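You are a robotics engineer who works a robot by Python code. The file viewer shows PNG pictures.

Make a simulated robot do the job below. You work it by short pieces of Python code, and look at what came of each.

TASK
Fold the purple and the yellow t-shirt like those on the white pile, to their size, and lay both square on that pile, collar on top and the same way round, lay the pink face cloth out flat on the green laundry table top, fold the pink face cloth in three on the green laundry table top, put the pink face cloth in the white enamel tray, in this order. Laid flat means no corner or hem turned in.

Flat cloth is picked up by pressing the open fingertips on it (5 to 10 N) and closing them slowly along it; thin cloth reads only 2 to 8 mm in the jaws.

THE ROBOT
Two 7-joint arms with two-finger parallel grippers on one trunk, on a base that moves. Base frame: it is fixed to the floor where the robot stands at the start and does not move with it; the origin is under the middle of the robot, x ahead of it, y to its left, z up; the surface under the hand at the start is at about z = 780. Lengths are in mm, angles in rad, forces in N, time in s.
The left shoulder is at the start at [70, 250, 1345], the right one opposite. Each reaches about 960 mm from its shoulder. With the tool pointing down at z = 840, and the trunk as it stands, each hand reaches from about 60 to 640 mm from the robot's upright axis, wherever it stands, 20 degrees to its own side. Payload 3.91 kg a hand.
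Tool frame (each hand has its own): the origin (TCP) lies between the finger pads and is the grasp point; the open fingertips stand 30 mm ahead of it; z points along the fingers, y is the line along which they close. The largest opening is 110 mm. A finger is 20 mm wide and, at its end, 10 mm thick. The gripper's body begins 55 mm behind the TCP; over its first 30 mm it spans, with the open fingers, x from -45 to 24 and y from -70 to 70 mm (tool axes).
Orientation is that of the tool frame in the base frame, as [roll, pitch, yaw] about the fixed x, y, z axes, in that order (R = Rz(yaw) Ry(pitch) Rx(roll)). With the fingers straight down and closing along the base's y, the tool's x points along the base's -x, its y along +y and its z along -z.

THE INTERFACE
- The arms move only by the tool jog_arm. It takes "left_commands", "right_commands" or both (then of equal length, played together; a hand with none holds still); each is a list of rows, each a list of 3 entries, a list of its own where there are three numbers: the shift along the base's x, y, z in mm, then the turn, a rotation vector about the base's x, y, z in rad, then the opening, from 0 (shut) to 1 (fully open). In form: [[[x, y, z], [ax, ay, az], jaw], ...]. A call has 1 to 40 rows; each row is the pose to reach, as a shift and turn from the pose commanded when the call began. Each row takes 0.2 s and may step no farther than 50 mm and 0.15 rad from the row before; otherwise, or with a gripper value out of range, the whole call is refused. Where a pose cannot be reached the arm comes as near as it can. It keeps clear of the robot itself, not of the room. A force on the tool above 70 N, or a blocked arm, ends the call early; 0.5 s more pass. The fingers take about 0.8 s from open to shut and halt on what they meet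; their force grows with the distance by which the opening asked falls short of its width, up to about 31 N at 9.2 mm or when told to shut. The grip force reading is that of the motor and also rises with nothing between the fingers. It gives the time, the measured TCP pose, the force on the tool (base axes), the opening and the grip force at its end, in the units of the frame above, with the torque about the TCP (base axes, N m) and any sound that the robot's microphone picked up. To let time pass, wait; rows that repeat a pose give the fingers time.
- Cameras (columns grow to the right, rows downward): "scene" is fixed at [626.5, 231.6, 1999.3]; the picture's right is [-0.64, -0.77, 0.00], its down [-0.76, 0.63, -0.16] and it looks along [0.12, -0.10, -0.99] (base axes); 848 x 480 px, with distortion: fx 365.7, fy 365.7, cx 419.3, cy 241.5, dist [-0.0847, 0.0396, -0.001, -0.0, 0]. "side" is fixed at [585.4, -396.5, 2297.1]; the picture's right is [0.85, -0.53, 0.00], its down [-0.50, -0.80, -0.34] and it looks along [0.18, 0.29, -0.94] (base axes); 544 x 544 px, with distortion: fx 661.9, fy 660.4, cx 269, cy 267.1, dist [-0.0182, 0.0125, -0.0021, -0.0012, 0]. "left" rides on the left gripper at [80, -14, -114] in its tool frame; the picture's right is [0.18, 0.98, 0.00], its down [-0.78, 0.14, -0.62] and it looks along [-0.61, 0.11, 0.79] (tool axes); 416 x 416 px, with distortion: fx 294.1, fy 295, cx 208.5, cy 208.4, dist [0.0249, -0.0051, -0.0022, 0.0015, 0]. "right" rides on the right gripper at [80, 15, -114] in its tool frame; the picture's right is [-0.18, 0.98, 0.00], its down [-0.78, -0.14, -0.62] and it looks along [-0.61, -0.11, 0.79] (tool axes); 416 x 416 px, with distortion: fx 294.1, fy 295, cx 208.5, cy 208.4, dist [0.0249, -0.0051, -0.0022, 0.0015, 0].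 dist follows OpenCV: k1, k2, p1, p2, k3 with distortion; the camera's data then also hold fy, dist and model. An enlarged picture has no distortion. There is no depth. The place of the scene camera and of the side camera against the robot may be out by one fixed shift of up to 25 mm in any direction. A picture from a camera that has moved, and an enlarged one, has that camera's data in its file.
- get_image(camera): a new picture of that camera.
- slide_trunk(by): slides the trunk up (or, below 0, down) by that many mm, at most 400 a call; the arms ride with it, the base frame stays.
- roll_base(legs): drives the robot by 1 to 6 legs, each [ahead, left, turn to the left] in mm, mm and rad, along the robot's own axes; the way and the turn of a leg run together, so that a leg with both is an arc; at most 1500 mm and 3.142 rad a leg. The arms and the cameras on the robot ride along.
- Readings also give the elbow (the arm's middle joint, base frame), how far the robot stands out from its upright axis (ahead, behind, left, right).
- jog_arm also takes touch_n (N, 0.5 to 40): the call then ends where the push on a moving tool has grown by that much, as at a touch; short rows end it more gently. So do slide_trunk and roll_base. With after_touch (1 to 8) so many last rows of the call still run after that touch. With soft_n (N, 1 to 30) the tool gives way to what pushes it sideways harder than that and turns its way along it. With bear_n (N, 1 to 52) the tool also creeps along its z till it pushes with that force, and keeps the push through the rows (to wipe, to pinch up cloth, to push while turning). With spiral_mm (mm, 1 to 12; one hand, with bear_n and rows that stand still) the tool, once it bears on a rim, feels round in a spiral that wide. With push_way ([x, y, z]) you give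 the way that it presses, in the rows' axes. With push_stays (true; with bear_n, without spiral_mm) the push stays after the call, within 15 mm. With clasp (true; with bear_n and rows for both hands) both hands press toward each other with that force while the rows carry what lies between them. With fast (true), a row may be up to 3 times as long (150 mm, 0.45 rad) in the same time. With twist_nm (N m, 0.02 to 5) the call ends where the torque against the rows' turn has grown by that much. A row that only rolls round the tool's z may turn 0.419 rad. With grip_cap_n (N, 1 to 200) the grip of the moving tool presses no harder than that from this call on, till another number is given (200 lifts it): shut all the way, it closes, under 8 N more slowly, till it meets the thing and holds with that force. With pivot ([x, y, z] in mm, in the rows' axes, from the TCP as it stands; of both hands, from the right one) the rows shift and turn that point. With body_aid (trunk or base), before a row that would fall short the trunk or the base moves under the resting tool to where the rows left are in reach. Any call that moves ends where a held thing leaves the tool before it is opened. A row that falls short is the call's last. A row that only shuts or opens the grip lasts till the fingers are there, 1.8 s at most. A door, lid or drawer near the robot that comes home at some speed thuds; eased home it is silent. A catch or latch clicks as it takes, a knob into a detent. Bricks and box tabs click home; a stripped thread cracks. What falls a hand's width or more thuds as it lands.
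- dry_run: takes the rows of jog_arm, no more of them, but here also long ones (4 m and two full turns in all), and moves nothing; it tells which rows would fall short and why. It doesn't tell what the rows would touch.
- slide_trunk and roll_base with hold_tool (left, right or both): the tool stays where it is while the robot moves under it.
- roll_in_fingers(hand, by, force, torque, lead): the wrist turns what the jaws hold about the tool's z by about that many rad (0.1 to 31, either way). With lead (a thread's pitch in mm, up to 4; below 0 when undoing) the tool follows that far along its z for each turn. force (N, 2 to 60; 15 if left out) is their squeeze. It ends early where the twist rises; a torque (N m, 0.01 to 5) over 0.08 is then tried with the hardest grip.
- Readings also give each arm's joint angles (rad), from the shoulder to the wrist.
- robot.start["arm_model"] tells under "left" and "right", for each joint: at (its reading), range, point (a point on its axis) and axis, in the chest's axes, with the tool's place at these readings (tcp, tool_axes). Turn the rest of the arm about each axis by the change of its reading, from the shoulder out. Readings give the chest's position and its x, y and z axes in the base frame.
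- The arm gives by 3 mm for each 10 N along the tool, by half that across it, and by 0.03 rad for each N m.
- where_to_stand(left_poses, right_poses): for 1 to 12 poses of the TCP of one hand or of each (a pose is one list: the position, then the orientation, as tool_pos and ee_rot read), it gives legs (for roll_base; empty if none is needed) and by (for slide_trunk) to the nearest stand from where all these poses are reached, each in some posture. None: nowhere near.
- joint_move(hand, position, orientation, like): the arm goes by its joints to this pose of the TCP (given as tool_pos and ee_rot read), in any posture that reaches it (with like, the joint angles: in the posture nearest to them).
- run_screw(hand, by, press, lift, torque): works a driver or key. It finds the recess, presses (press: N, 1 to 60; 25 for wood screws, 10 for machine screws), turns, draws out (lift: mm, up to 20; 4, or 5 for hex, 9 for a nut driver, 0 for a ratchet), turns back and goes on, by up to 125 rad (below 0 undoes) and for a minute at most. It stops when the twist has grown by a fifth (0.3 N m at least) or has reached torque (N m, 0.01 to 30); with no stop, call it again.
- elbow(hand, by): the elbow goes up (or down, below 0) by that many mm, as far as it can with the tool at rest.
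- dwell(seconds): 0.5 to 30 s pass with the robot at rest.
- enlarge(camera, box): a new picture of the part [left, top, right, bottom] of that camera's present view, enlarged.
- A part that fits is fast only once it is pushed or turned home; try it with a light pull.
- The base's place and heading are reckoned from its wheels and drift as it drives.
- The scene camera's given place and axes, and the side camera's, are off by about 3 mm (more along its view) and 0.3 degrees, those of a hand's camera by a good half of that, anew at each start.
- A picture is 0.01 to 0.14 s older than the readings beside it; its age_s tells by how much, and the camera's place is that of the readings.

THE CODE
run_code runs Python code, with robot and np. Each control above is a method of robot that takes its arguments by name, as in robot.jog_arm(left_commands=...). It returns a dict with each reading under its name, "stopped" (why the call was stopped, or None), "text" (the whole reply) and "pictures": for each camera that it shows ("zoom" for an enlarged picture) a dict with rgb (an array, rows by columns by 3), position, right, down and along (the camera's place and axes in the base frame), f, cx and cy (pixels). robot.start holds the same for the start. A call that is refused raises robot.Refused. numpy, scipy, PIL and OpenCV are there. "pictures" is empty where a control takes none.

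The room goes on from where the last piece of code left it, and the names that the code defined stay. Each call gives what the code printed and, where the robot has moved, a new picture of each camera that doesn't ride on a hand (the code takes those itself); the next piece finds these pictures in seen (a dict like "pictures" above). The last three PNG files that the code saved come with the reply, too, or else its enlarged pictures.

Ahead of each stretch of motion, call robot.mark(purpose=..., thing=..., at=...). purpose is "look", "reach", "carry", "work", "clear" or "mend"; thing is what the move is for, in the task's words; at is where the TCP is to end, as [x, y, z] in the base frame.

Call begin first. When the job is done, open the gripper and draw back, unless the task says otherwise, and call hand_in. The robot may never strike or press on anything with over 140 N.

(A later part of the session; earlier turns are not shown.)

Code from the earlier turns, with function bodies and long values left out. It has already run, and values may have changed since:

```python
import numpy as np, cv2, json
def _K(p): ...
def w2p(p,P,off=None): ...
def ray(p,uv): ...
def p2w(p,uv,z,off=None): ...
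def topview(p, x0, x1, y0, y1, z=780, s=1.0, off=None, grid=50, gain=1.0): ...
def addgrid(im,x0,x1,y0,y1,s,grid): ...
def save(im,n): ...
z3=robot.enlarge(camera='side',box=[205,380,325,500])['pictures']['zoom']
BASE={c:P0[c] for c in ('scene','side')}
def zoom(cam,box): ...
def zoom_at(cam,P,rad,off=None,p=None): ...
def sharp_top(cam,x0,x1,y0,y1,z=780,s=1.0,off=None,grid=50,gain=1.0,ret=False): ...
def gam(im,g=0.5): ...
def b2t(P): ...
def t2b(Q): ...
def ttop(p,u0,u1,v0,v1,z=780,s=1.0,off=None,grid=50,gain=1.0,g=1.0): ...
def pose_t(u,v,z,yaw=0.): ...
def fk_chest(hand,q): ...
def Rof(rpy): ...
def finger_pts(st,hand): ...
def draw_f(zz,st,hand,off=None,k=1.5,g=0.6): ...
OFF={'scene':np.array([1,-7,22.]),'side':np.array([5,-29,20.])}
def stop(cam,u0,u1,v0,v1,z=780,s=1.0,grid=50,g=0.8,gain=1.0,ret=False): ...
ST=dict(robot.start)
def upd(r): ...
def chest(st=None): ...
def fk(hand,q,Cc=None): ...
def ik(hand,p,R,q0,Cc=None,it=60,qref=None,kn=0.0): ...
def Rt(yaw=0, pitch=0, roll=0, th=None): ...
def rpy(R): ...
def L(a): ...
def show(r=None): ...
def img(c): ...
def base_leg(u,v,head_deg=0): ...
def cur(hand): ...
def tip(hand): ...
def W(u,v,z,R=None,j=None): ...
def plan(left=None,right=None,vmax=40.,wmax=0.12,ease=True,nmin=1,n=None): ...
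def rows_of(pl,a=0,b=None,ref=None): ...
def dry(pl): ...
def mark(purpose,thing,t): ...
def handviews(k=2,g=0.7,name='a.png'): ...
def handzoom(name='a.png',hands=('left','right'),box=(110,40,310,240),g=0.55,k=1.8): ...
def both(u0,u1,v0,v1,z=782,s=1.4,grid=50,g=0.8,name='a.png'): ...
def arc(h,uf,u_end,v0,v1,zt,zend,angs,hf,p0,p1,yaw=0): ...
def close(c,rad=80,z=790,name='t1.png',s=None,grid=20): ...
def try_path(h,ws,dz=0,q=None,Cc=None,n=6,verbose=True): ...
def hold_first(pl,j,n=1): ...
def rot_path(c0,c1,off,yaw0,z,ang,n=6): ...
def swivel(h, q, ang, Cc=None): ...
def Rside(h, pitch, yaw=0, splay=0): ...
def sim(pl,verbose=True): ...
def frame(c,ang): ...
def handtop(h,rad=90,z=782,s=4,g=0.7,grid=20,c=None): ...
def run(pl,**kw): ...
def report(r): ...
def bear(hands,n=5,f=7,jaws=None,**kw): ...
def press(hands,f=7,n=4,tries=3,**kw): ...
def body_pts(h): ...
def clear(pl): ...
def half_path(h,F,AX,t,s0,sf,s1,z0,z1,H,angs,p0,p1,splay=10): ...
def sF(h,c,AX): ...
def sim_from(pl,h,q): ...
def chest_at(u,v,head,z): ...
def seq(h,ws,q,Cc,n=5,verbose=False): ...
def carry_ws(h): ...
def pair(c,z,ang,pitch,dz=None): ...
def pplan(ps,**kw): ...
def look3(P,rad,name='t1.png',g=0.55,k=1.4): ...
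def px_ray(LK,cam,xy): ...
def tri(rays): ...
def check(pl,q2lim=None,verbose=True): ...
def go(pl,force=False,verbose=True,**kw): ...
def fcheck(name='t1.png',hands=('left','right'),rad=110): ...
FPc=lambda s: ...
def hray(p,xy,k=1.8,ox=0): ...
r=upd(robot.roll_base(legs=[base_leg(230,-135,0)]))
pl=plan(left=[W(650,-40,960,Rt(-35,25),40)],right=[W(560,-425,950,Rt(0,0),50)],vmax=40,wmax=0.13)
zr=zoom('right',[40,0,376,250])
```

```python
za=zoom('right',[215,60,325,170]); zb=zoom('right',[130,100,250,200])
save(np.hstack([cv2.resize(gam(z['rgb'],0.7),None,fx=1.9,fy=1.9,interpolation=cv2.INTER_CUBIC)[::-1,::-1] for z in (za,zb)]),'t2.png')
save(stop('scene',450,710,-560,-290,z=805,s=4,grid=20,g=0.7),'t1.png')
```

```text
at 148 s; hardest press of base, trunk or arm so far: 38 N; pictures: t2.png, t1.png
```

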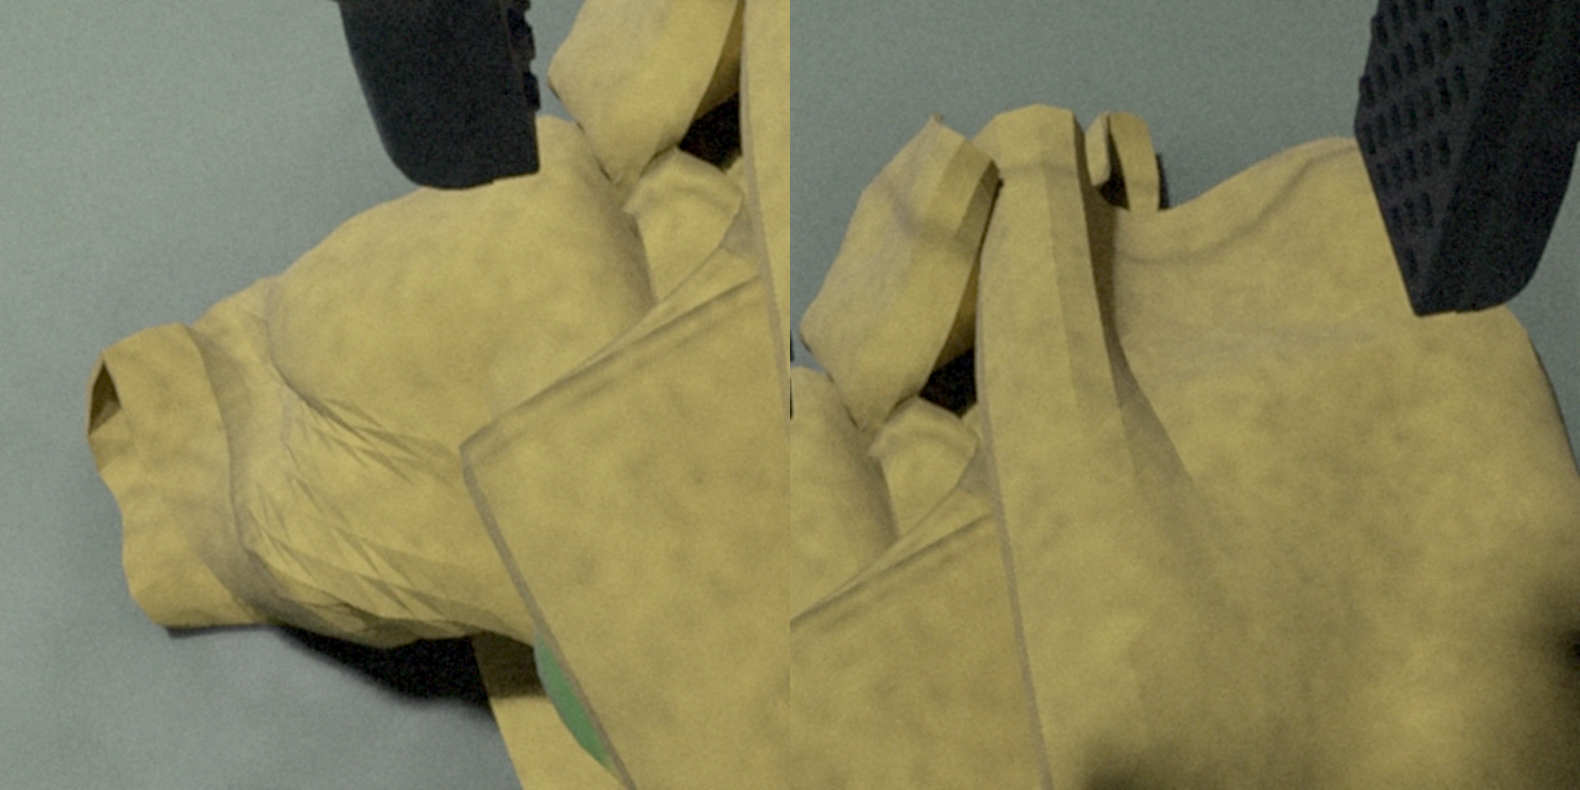

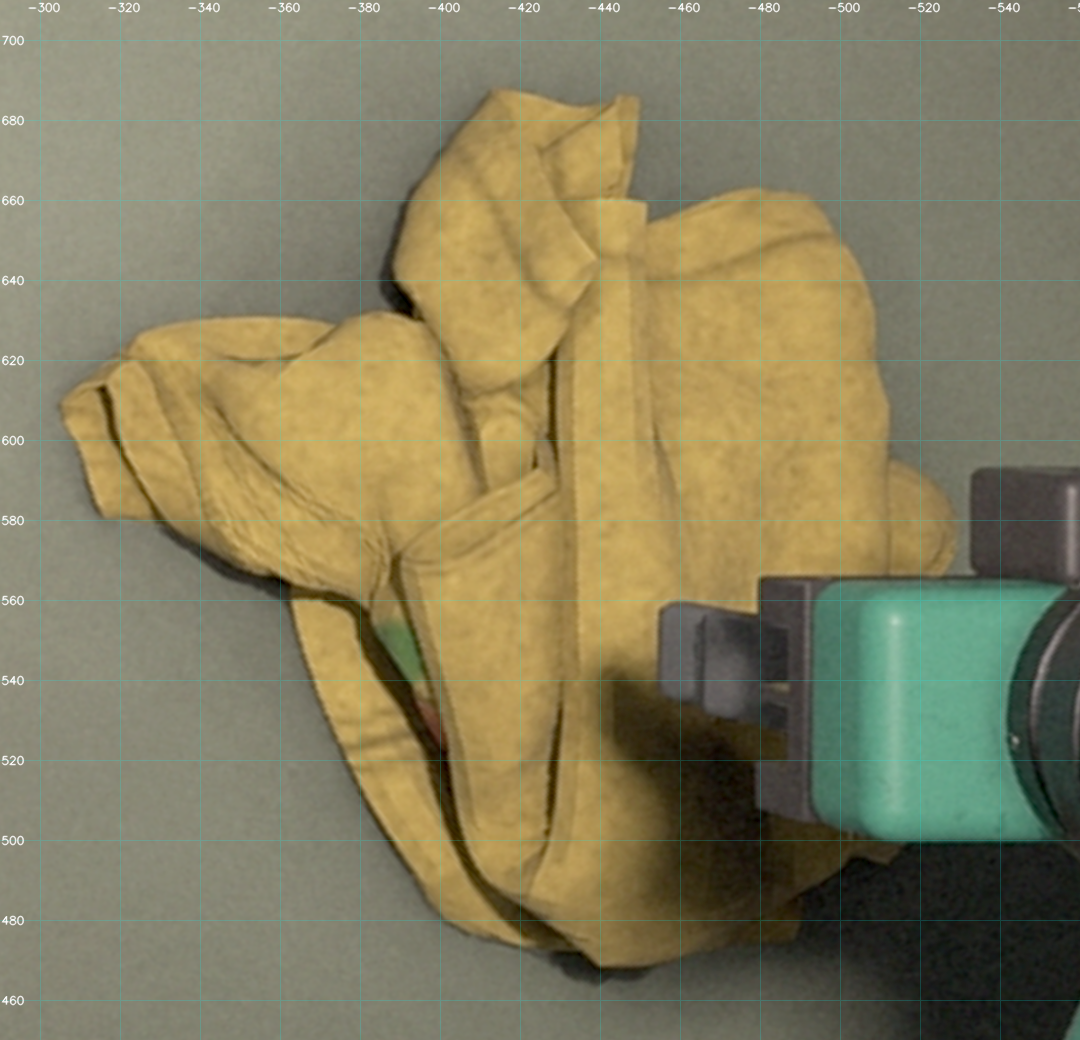

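```python
def zray(z,xy,k=1.9,flip=True,ox=0,off=0):
    Hh,Ww=z['rgb'].shape[:2]; x=xy[0]-ox; y=xy[1]
    if flip: x=int(Ww*k)-1-x; y=int(Hh*k)-1-y
    return np.array(z['position'])+off,ray(z,[[(x+.5)/k-.5,(y+.5)/k-.5]])[0]
def topray(cam,u,v,z):
    o=np.array(BASE[cam]['position'])+OFF[cam]; d=t2b([u,v,z])-o; return o,d/np.linalg.norm(d)
print('corner',tri([zray(za,(461,445)),topray('scene',571,-388,805),topray('side',578.5,-370,805)]))
print('corner, fixed only',tri([topray('scene',571,-388,805),topray('side',578.5,-370,805)]))
print('seam',tri([zray(za,(537,643)),topray('scene',552,-394,805)]), tri([zray(za,(612,770)),topray('scene',533,-399,805)]))
print('leaf',tri([zray(za,(537,650)),topray('scene',554,-385,805),topray('side',555,-378,805)]))
print('hem inner',tri([zray(za,(735,228)),topray('scene',592,-424,805),topray('side',598,-406,805)]))
Rg=Rt(-10,0,-50); zt=b2t(Rg[:,2]); print(zt.round(2),b2t(Rg[:,1]).round(2))
G=np.array([566,-385,827.])
pl=plan(left=[W(*(G-zt*110+[0,0,30]),Rt(-15,0,-40),34),W(*(G-zt*50),Rg,34)],vmax=35); check(pl); dry(pl)
```

```text
corner (array([ 575.7, -376.6,  838.2]), np.float64(4.5))
corner, fixed only (array([ 575. , -373.8,  842.1]), np.float64(1.3))
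seam (array([ 554.9, -386.2,  826.9]), np.float64(1.3)) (array([ 537.9, -392.3,  826.7]), np.float64(3.3))
leaf (array([ 555.8, -381.9,  816.8]), np.float64(4.5))
hem inner (array([ 595.5, -411.9,  841.7]), np.float64(5.8))
[-0.13 -0.75 -0.64] [ 0.11  0.63 -0.77]
 sim left n 13 err [0.03 0.  ] elbow v -37.0 145.0 z 1100.0 wrist u< 611.0 v -181.0 4.0 q2min -0.38 q4min 1.23 |q6| 1.21 1.51 qend [-0.1  -0.38 -0.3   1.23  0.51 -1.21 -0.09]
  body left zmin 860.0 u< 693.0 v -335.0 70.0 []
 dry: every row is in reach
at 148 s; hardest press of base, trunk or arm so far: 38 N; pictures: scene, side
```

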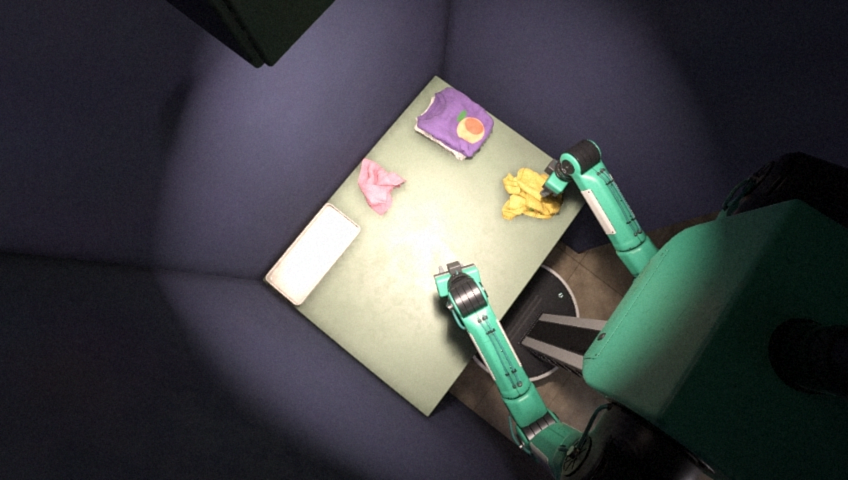

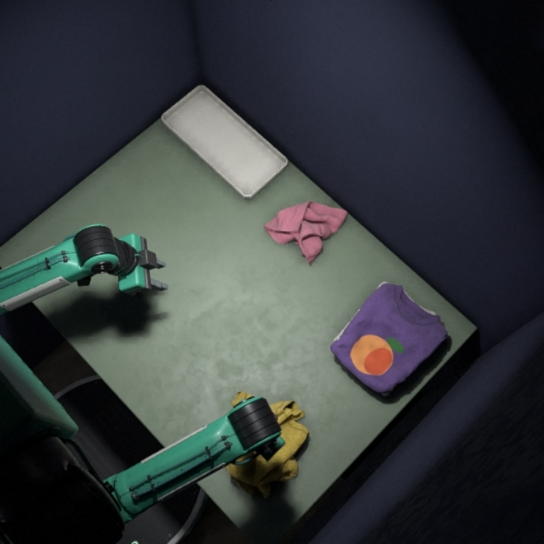

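```python
mark('reach','yellow t-shirt',[569,-365,848])
go(pl)
zl=zoom('left',[60,0,356,296]); save(cv2.resize(gam(zl['rgb'],0.6),None,fx=2,fy=2,interpolation=cv2.INTER_CUBIC)[::-1,::-1],'t1.png')
zr=zoom('right',[170,40,370,220]); save(cv2.resize(gam(zr['rgb'],0.6),None,fx=2,fy=2,interpolation=cv2.INTER_CUBIC)[::-1,::-1],'t2.png')
```

```text
sim left n 13 err [0.03 0.  ] elbow v -37.0 145.0 z 1100.0 wrist u< 611.0 v -181.0 4.0 q2min -0.38 q4min 1.23 |q6| 1.21 1.51 qend [-0.1  -0.38 -0.3   1.23  0.51 -1.21 -0.09]
  body left zmin 860.0 u< 693.0 v -335.0 70.0 []
 dry: every row is in reach
L tip [ 573.8 -347.2  859.2] z [-0.13 -0.75 -0.64] y [ 0.11  0.63 -0.76] w 33.6 F [-0.1 -0.4  0.3] g 0.0 elb [ 328.   48. 1103.] q [ 0.04 -0.14 -0.67  1.23  0.79 -1.04  0.16]
R tip [ 560.5 -425.4  950. ] z [-0.  0. -1.] y [-0.01  1.    0.  ] w 49.7 F [0.  0.2 0.1] g 0.1 elb [ 209. -322. 1111.] q [-0.29 -0.17  0.24  2.11 -0.09 -1.78 -0.3 ]
t 151.6 base [ 230. -132.] 0.6 chest z 1495.9 stopped None
at 152 s; hardest press of base, trunk or arm so far: 38 N; pictures: scene, side, t1.png, t2.png
```

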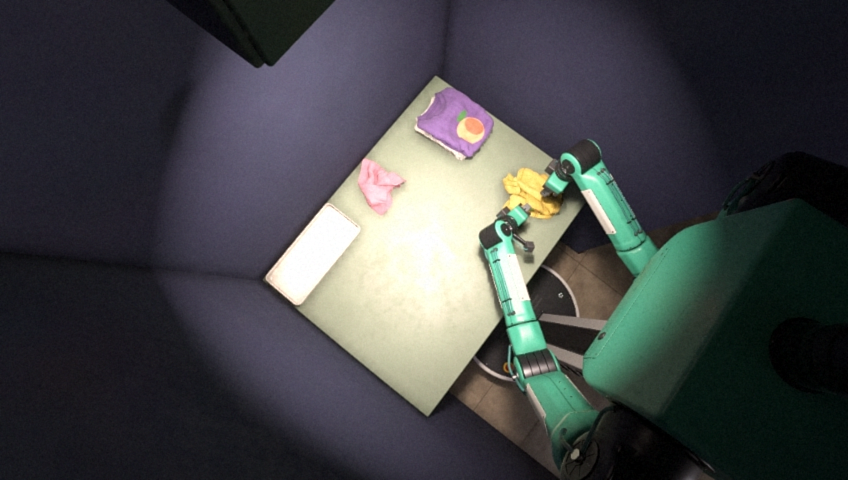

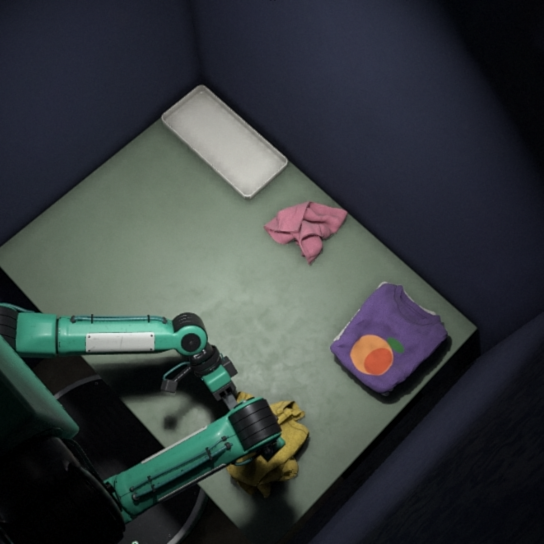

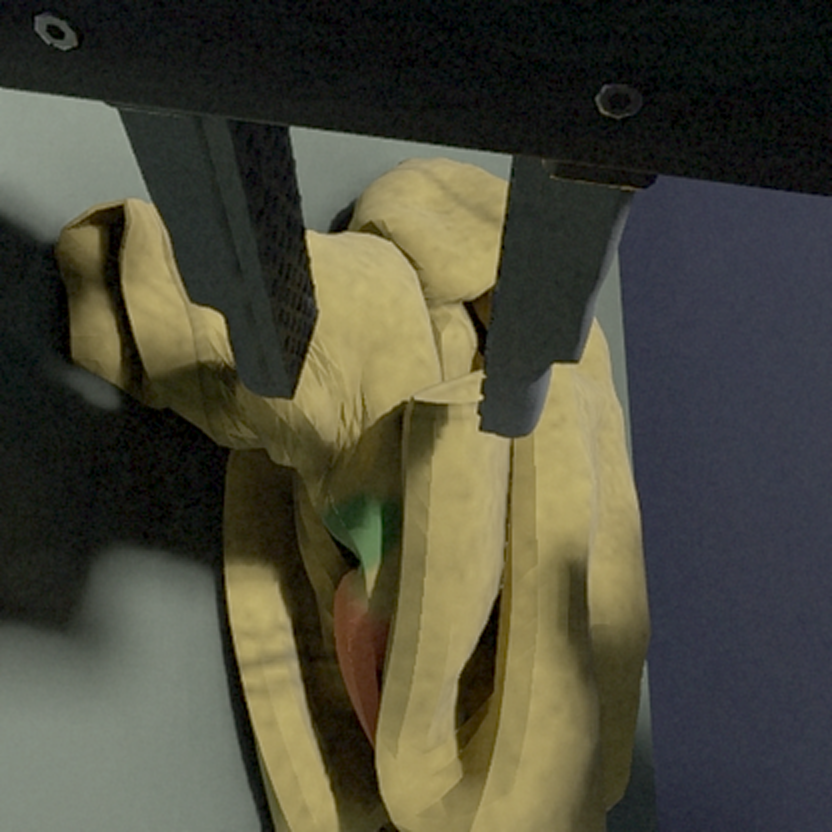

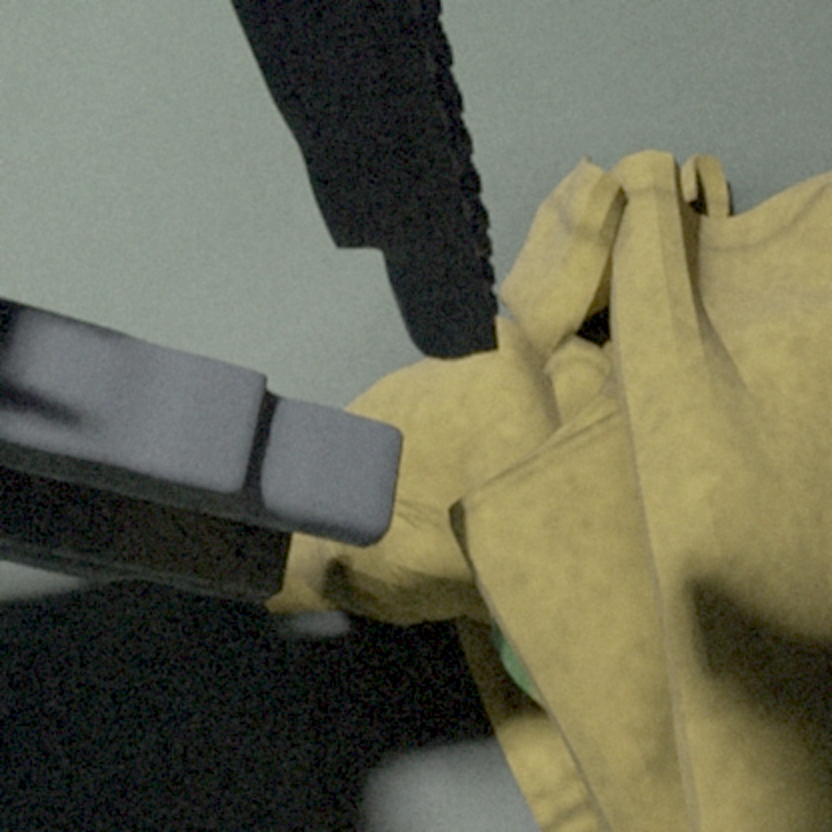

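```python
Cn,e=tri([zray(zl,(412,401),k=2),zray(zr,(451,507),k=2)]); print(Cn,e)
G=Cn+np.array([-7,-24,-4.]); print(G)
pl=plan(left=[W(*(G+[4,24,5]),Rg,28),W(*G,Rg,27)],vmax=14); go(pl,verbose=False)
zl=zoom('left',[90,10,330,250]); save(cv2.resize(gam(zl['rgb'],0.6),None,fx=2,fy=2,interpolation=cv2.INTER_CUBIC)[::-1,::-1],'t1.png')
zr=zoom('right',[170,40,330,200]); save(cv2.resize(gam(zr['rgb'],0.6),None,fx=2,fy=2,interpolation=cv2.INTER_CUBIC)[::-1,::-1],'t2.png')
```

```text
[ 582.4 -380.   828.7] 1.8
[ 575.4 -404.   824.7]
 dry: every row is in reach
L tip [ 575.2 -404.2  825. ] z [-0.14 -0.75 -0.64] y [ 0.11  0.63 -0.76] w 26.7 F [0.1 0.2 0.4] g 0.0 elb [ 429.   50. 1123.] q [ 0.32 -0.13 -1.16  0.93  1.18 -0.68  0.28]
R tip [ 560.5 -425.4  950. ] z [-0.  0. -1.] y [-0.01  1.    0.  ] w 49.7 F [0.1 0.3 0. ] g 0.0 elb [ 207. -321. 1111.] q [-0.29 -0.17  0.24  2.11 -0.09 -1.79 -0.3 ]
t 154.6 base [ 230. -132.] 0.6 chest z 1495.1 stopped None
at 155 s; hardest press of base, trunk or arm so far: 38 N; pictures: scene, side, t1.png, t2.png
```

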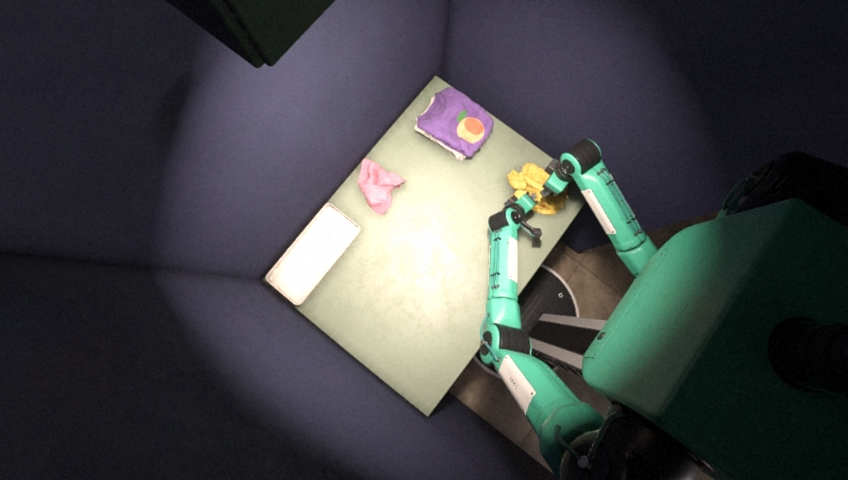

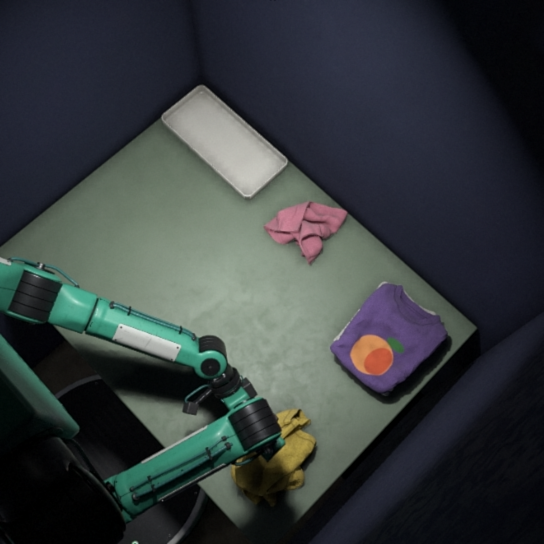

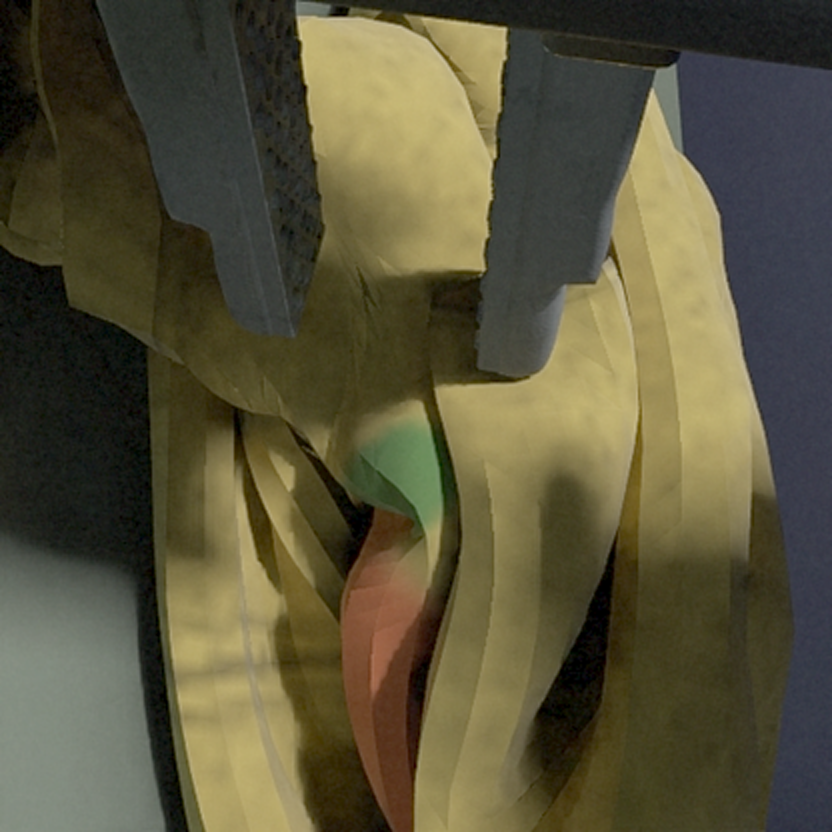

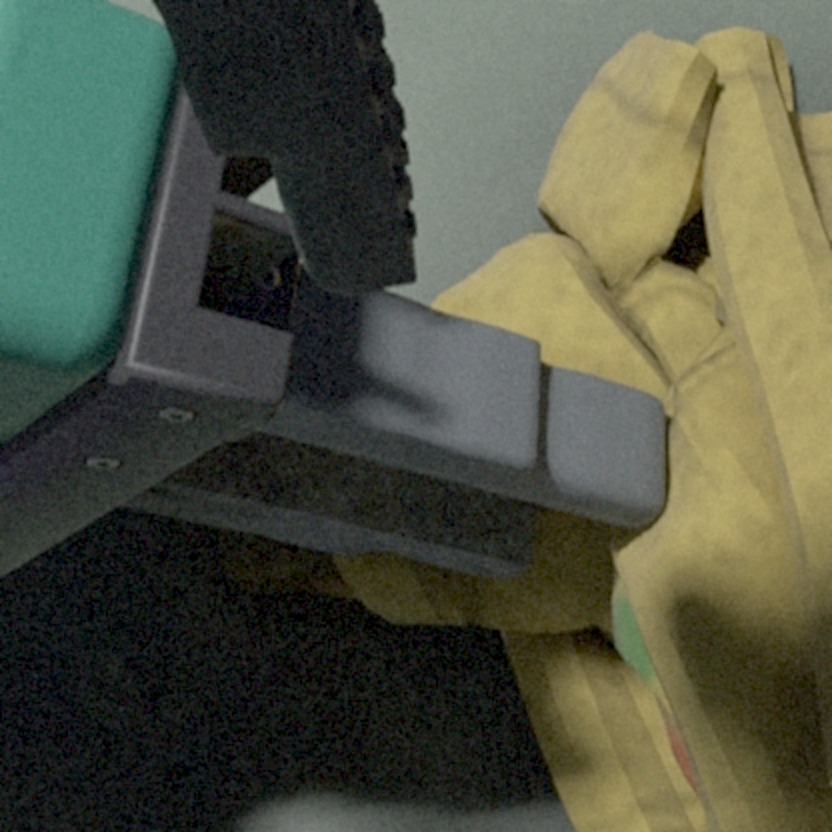

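```python
def tool_coords(h,P):
    p,R=cur(h); return (R.T@(t2b(P)-p)).round(1)
P,e=tri([zray(zl,(434,384),k=2),zray(zr,(614,548),k=2)]); print('seam',P,e,tool_coords('left',P))
P,e=tri([zray(zl,(455,500),k=2),zray(zr,(650,665),k=2)]); print('seam2',P,e,tool_coords('left',P))
o,d=zray(zl,(431,277),k=2)
for s in (140,150,160,170,180): print(s,tool_coords('left',b2t(o+d*s)),b2t(o+d*s).round())
zs=zoom_at('scene',t2b([570,-405,825]),60,OFF['scene']); save(draw_f(zs,ST,'left',OFF['scene'],k=1.6),'t1.png')
```

```text
seam [ 567.5 -422.6  812.3] 1.3 [ 4.3 -2.8 53. ]
seam2 [ 547.2 -425.3  815.9] 2.2 [23.8 -9.5 55.5]
140 [ 9.2 -3.   6.3] [ 569. -387.  843.]
150 [ 4.2 -2.2 14.8] [ 573. -393.  836.]
160 [-0.9 -1.4 23.4] [ 577. -400.  830.]
170 [-6.  -0.6 32. ] [ 581. -407.  824.]
180 [-11.    0.2  40.6] [ 585. -414.  818.]
at 155 s; hardest press of base, trunk or arm so far: 38 N; pictures: t1.png
```

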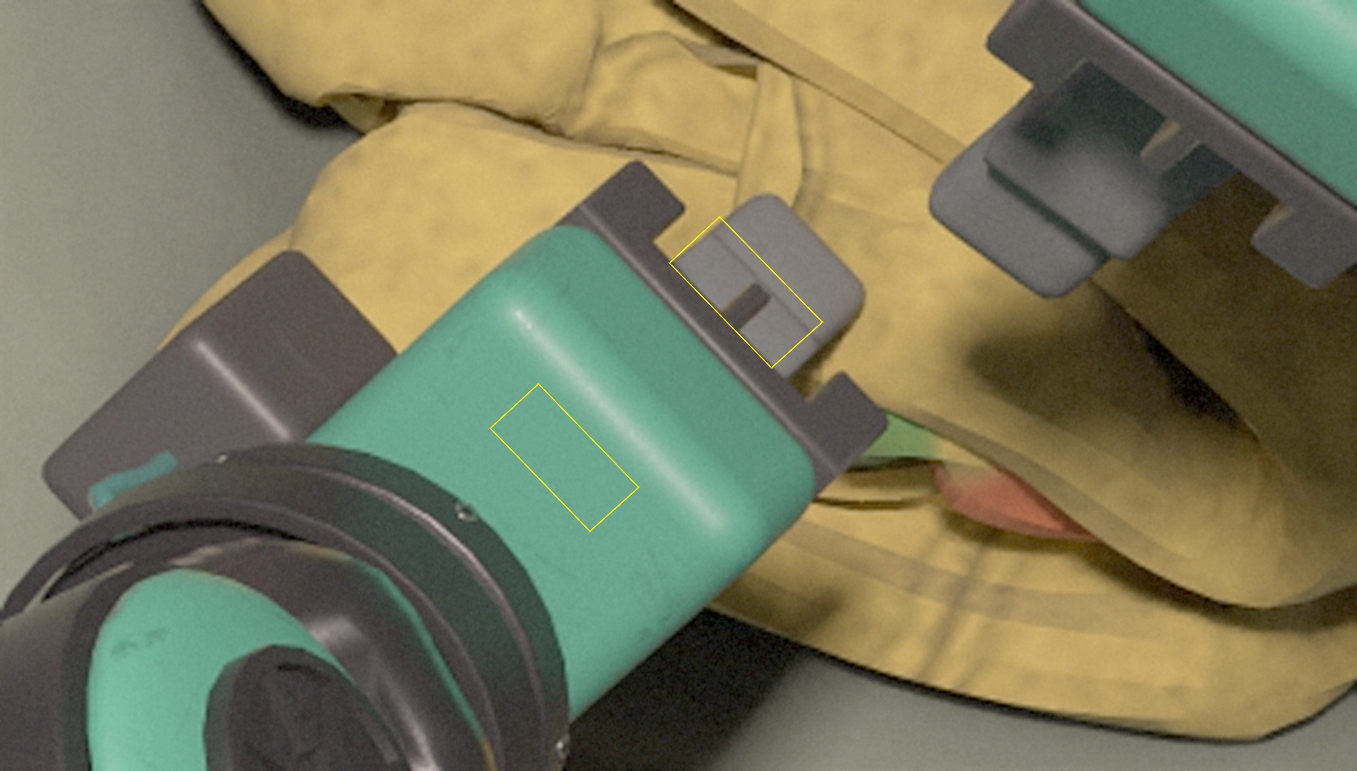

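```python
mark('mend','yellow t-shirt',[555,-497,830])
pl=plan(right=[W(556,-485,900,Rt(55,0),30),W(555,-497,850,Rt(80,0),24),W(555,-497,797,Rt(80,0),24)],vmax=30,wmax=0.13); go(pl)
zl=zoom('left',[90,10,330,250]); save(cv2.resize(gam(zl['rgb'],0.6),None,fx=2,fy=2,interpolation=cv2.INTER_CUBIC)[::-1,::-1],'t1.png')
zr=zoom('right',[40,0,376,280]); save(cv2.resize(gam(zr['rgb'],0.6),None,fx=2,fy=2,interpolation=cv2.INTER_CUBIC)[::-1,::-1],'t2.png')
```

```text
sim right n 16 err [0. 0.] elbow v -521.0 -328.0 z 1108.0 wrist u< 557.0 v -497.0 -429.0 q2min -0.15 q4min 1.65 |q6| 1.31 1.79 qend [-0.33  0.32 -0.02  1.65  0.31 -1.31 -1.34]
  body right zmin 882.0 u< 639.0 v -592.0 -357.0 []
 dry: every row is in reach
L tip [ 574.9 -404.4  824.9] z [-0.14 -0.75 -0.65] y [ 0.11  0.64 -0.76] w 26.7 F [-0.  -0.1  0.3] g 0.1 elb [ 429.   50. 1124.] q [ 0.32 -0.13 -1.16  0.93  1.18 -0.68  0.28]
R tip [ 555.4 -497.6  798.9] z [ 0. -0. -1.] y [-0.98  0.18 -0.  ] w 22.8 F [-0.1  0.4  5.1] g 0.7 elb [ 200. -511. 1130.] q [-0.33  0.32 -0.02  1.66  0.31 -1.32 -1.33]
t 158.1 base [ 230. -132.] 0.6 chest z 1495.4 stopped None
at 158 s; hardest press of base, trunk or arm so far: 38 N; pictures: scene, side, t1.png, t2.png
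```

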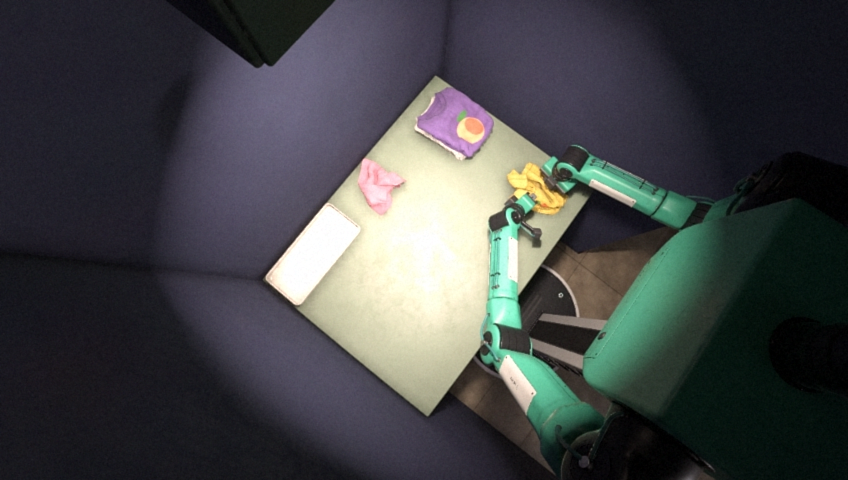

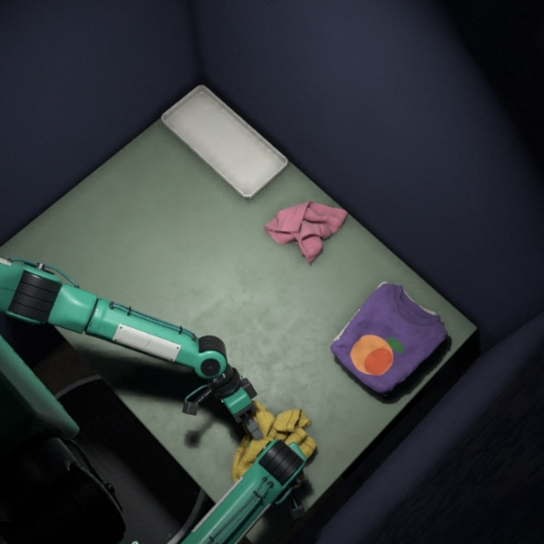

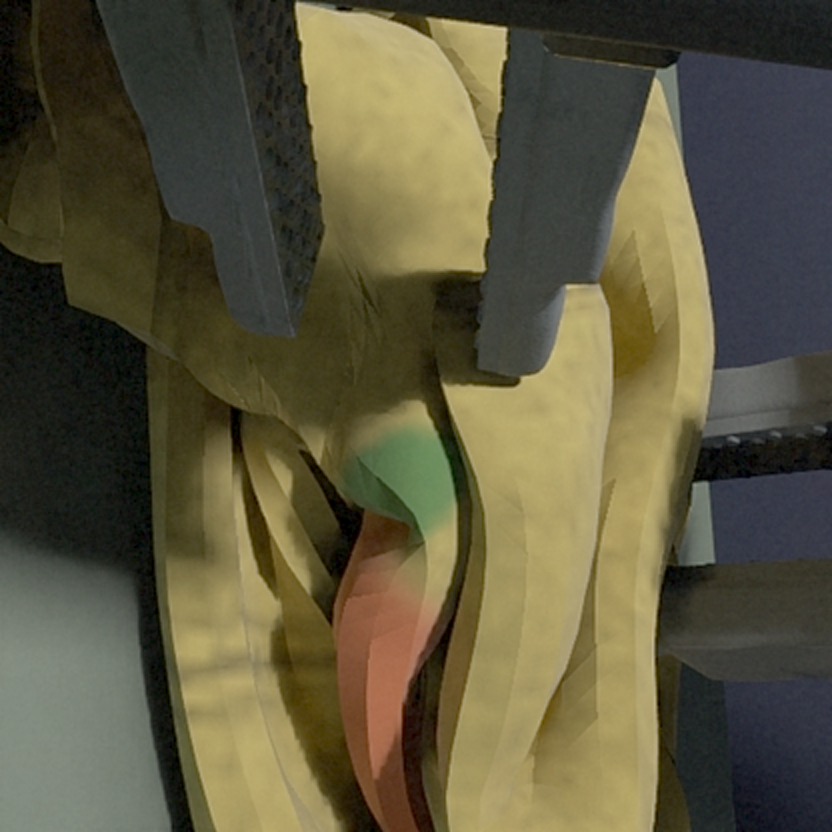

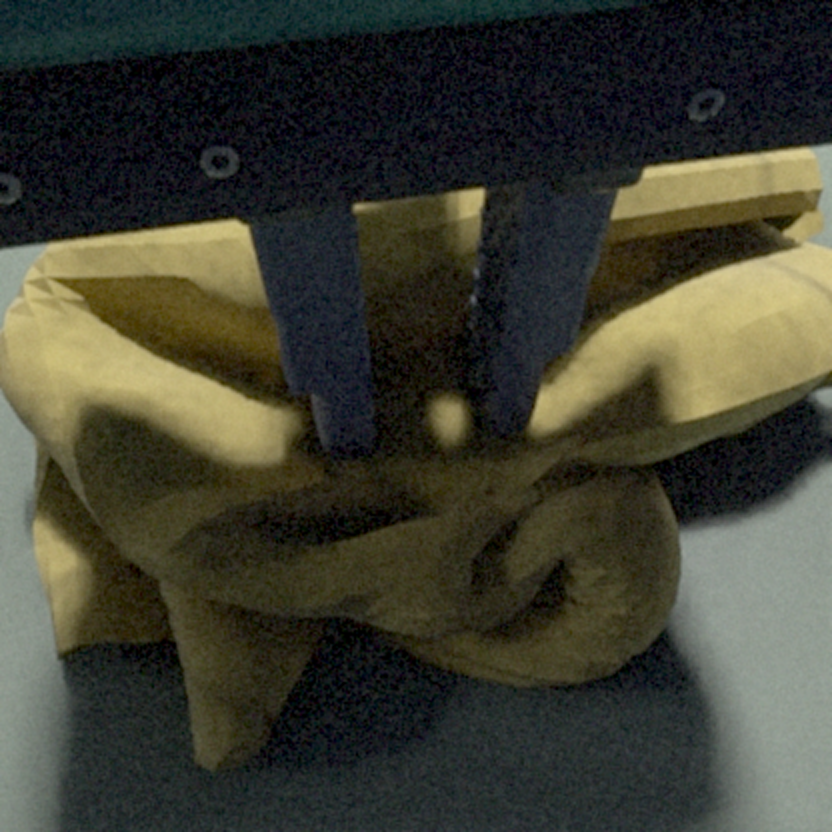

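```python
mark('reach','yellow t-shirt',[580,-407,842])
pl=plan(left=[W(577,-430,822,Rg,30)],vmax=8); go(pl,verbose=False)
zl=zoom('left',[90,10,330,250]); save(cv2.resize(gam(zl['rgb'],0.55),None,fx=2,fy=2,interpolation=cv2.INTER_CUBIC)[::-1,::-1],'t1.png')
LK=look3([575,-425,825],60,name='t2.png')
```

```text
dry: every row is in reach
L tip [ 576.8 -430.   821.9] z [-0.13 -0.76 -0.64] y [ 0.12  0.63 -0.77] w 29.7 F [-0.2  0.5  0.8] g 0.2 elb [ 481.   33. 1151.] q [ 0.48 -0.17 -1.5   0.82  1.52 -0.48  0.28]
R tip [ 555.1 -497.2  798.5] z [ 0. -0. -1.] y [-0.98  0.18 -0.  ] w 22.8 F [ 0.  -0.4  5.1] g 0.5 elb [ 200. -511. 1131.] q [-0.33  0.32 -0.02  1.66  0.31 -1.31 -1.33]
t 160.9 base [ 230. -132.] 0.6 chest z 1495.9 stopped None
at 161 s; hardest press of base, trunk or arm so far: 38 N; pictures: scene, side, t1.png, t2.png
```

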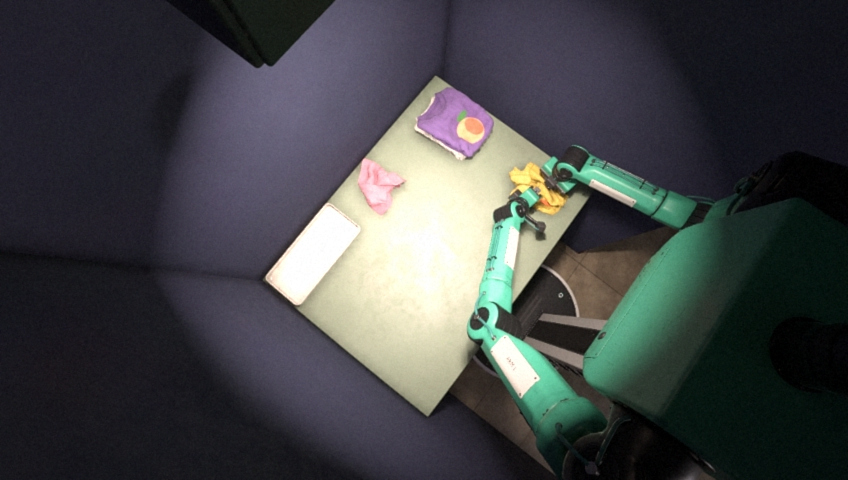

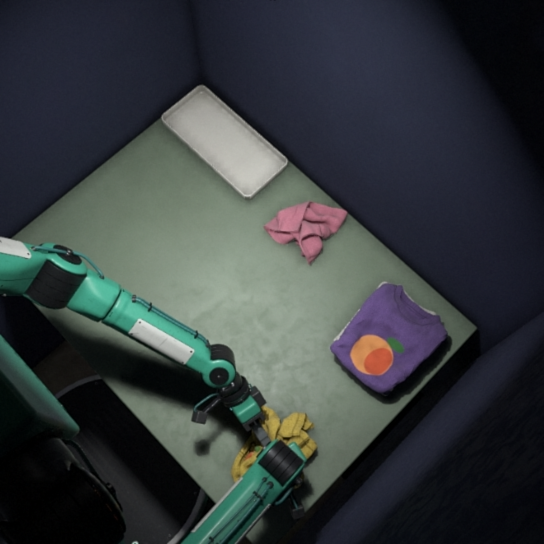

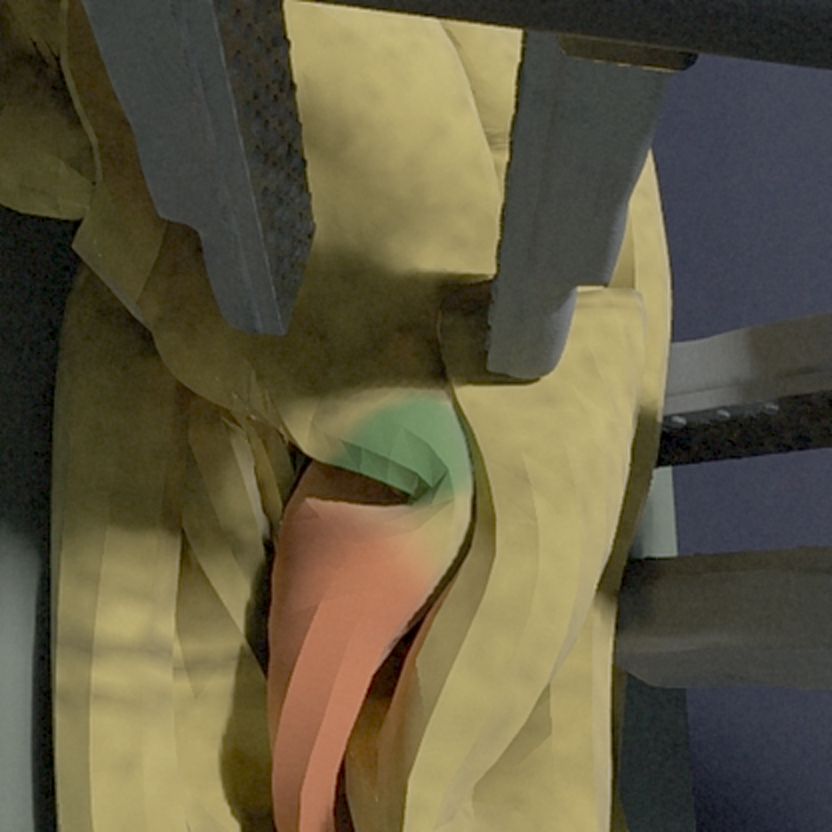

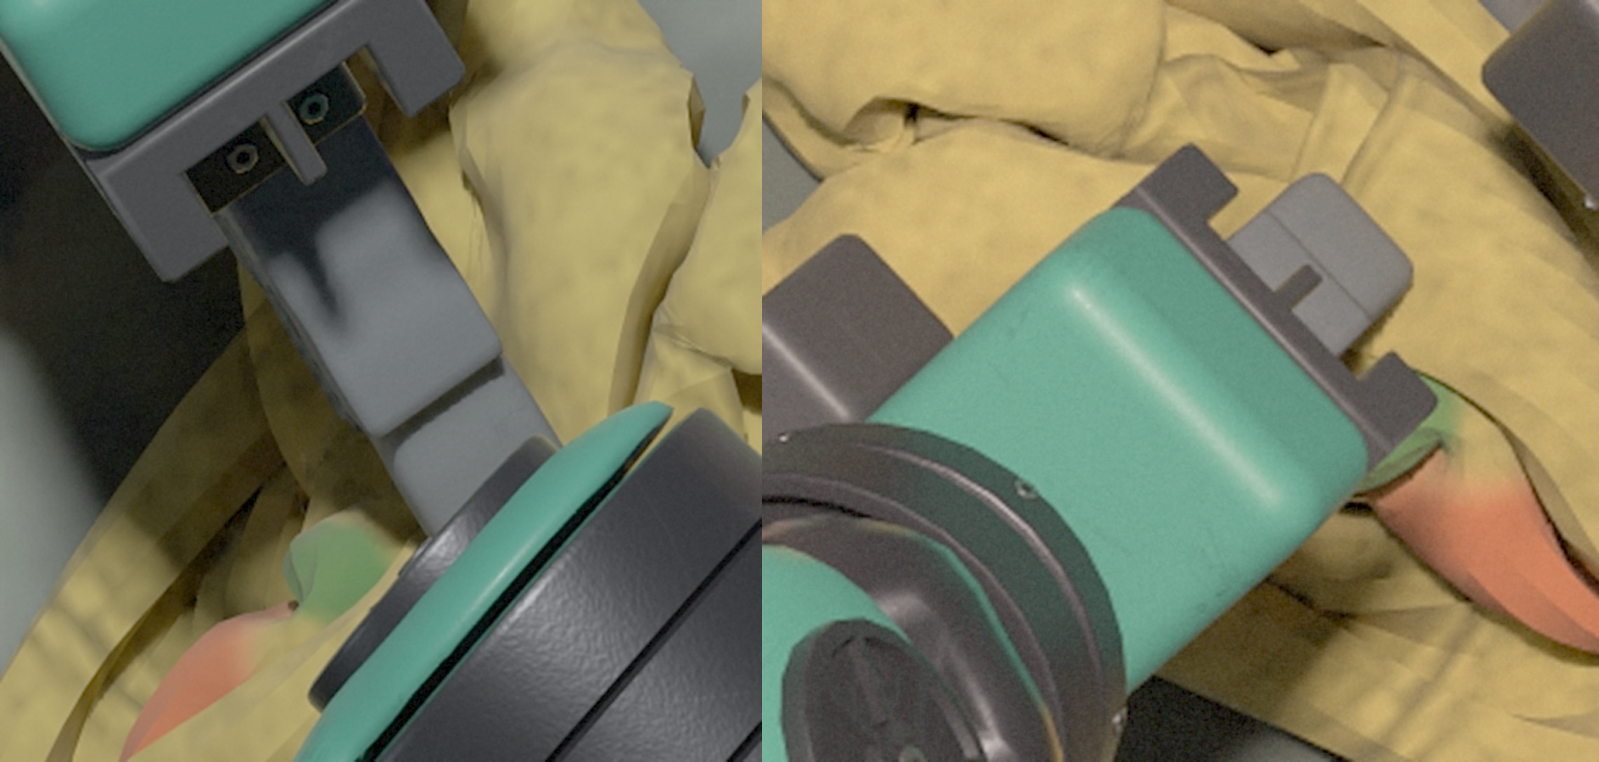

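```python
import time, inspect
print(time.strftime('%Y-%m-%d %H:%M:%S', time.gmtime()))
names=['upd','show','tip','cur','W','Rt','Rside','plan','go','run','bear','press','mark','base_leg','both','stop','handviews','handzoom','handtop','look3','close','check','sim','dry','hold_first','pair','pplan','frame','tri','px_ray','hray','zray','topray']
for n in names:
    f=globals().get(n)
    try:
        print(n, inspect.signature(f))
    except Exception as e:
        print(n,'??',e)
show()
both(400,800,-640,-260,800,2,50,0.8,'t1.png')
handviews('t2.png',2,0.8)
```

```text
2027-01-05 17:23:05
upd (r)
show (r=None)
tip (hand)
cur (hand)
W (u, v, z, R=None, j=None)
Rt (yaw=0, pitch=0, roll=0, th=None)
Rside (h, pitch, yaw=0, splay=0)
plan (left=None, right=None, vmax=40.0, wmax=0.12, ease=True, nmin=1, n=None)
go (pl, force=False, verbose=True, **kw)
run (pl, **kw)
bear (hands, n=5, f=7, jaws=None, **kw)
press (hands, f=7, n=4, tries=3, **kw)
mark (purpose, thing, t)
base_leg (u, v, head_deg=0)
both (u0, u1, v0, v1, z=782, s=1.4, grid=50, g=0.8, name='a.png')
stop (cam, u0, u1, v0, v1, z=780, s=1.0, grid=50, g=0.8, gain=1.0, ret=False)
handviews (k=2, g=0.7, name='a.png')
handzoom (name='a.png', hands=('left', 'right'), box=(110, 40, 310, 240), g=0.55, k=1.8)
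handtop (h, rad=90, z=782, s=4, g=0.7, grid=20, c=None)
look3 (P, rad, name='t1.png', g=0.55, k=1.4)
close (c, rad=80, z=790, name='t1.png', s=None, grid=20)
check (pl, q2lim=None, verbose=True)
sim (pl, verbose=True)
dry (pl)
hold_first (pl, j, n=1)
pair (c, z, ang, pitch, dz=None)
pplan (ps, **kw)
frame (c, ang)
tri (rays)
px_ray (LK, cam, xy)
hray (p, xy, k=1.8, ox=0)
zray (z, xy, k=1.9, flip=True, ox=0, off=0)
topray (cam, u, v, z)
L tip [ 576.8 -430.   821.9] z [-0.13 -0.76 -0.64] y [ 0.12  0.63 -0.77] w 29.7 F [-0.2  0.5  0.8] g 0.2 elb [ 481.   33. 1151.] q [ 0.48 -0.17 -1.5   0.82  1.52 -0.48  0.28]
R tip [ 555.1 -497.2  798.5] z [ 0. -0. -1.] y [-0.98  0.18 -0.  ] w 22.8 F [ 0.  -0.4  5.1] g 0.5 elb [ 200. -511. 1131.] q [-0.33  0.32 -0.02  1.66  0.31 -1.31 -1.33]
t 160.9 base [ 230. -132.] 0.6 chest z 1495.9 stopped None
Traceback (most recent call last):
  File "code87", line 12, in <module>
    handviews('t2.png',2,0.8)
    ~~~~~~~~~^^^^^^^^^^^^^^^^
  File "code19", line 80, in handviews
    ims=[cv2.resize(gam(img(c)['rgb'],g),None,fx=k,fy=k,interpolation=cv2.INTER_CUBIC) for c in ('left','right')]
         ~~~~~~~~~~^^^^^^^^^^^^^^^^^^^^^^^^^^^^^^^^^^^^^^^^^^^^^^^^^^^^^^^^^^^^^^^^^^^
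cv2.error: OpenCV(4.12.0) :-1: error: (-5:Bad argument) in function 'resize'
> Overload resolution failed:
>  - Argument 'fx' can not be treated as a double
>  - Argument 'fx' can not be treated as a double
at 161 s; hardest press of base, trunk or arm so far: 38 N; pictures: t1.png
```

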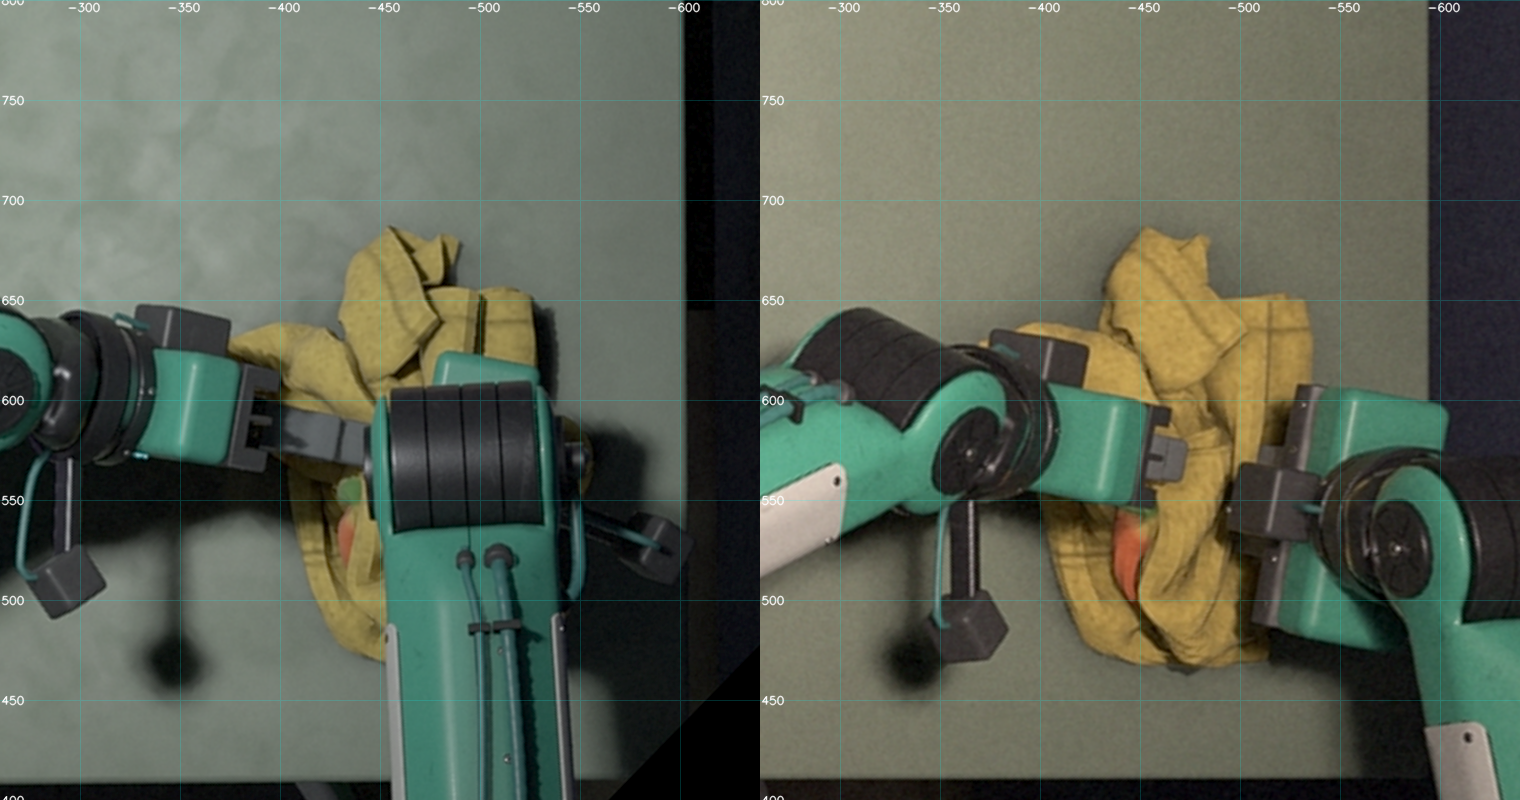

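```python
handviews(1.9,0.7,'t1.png')
handzoom('t2.png')
```

```text
at 161 s; hardest press of base, trunk or arm so far: 38 N; pictures: t1.png, t2.png
```

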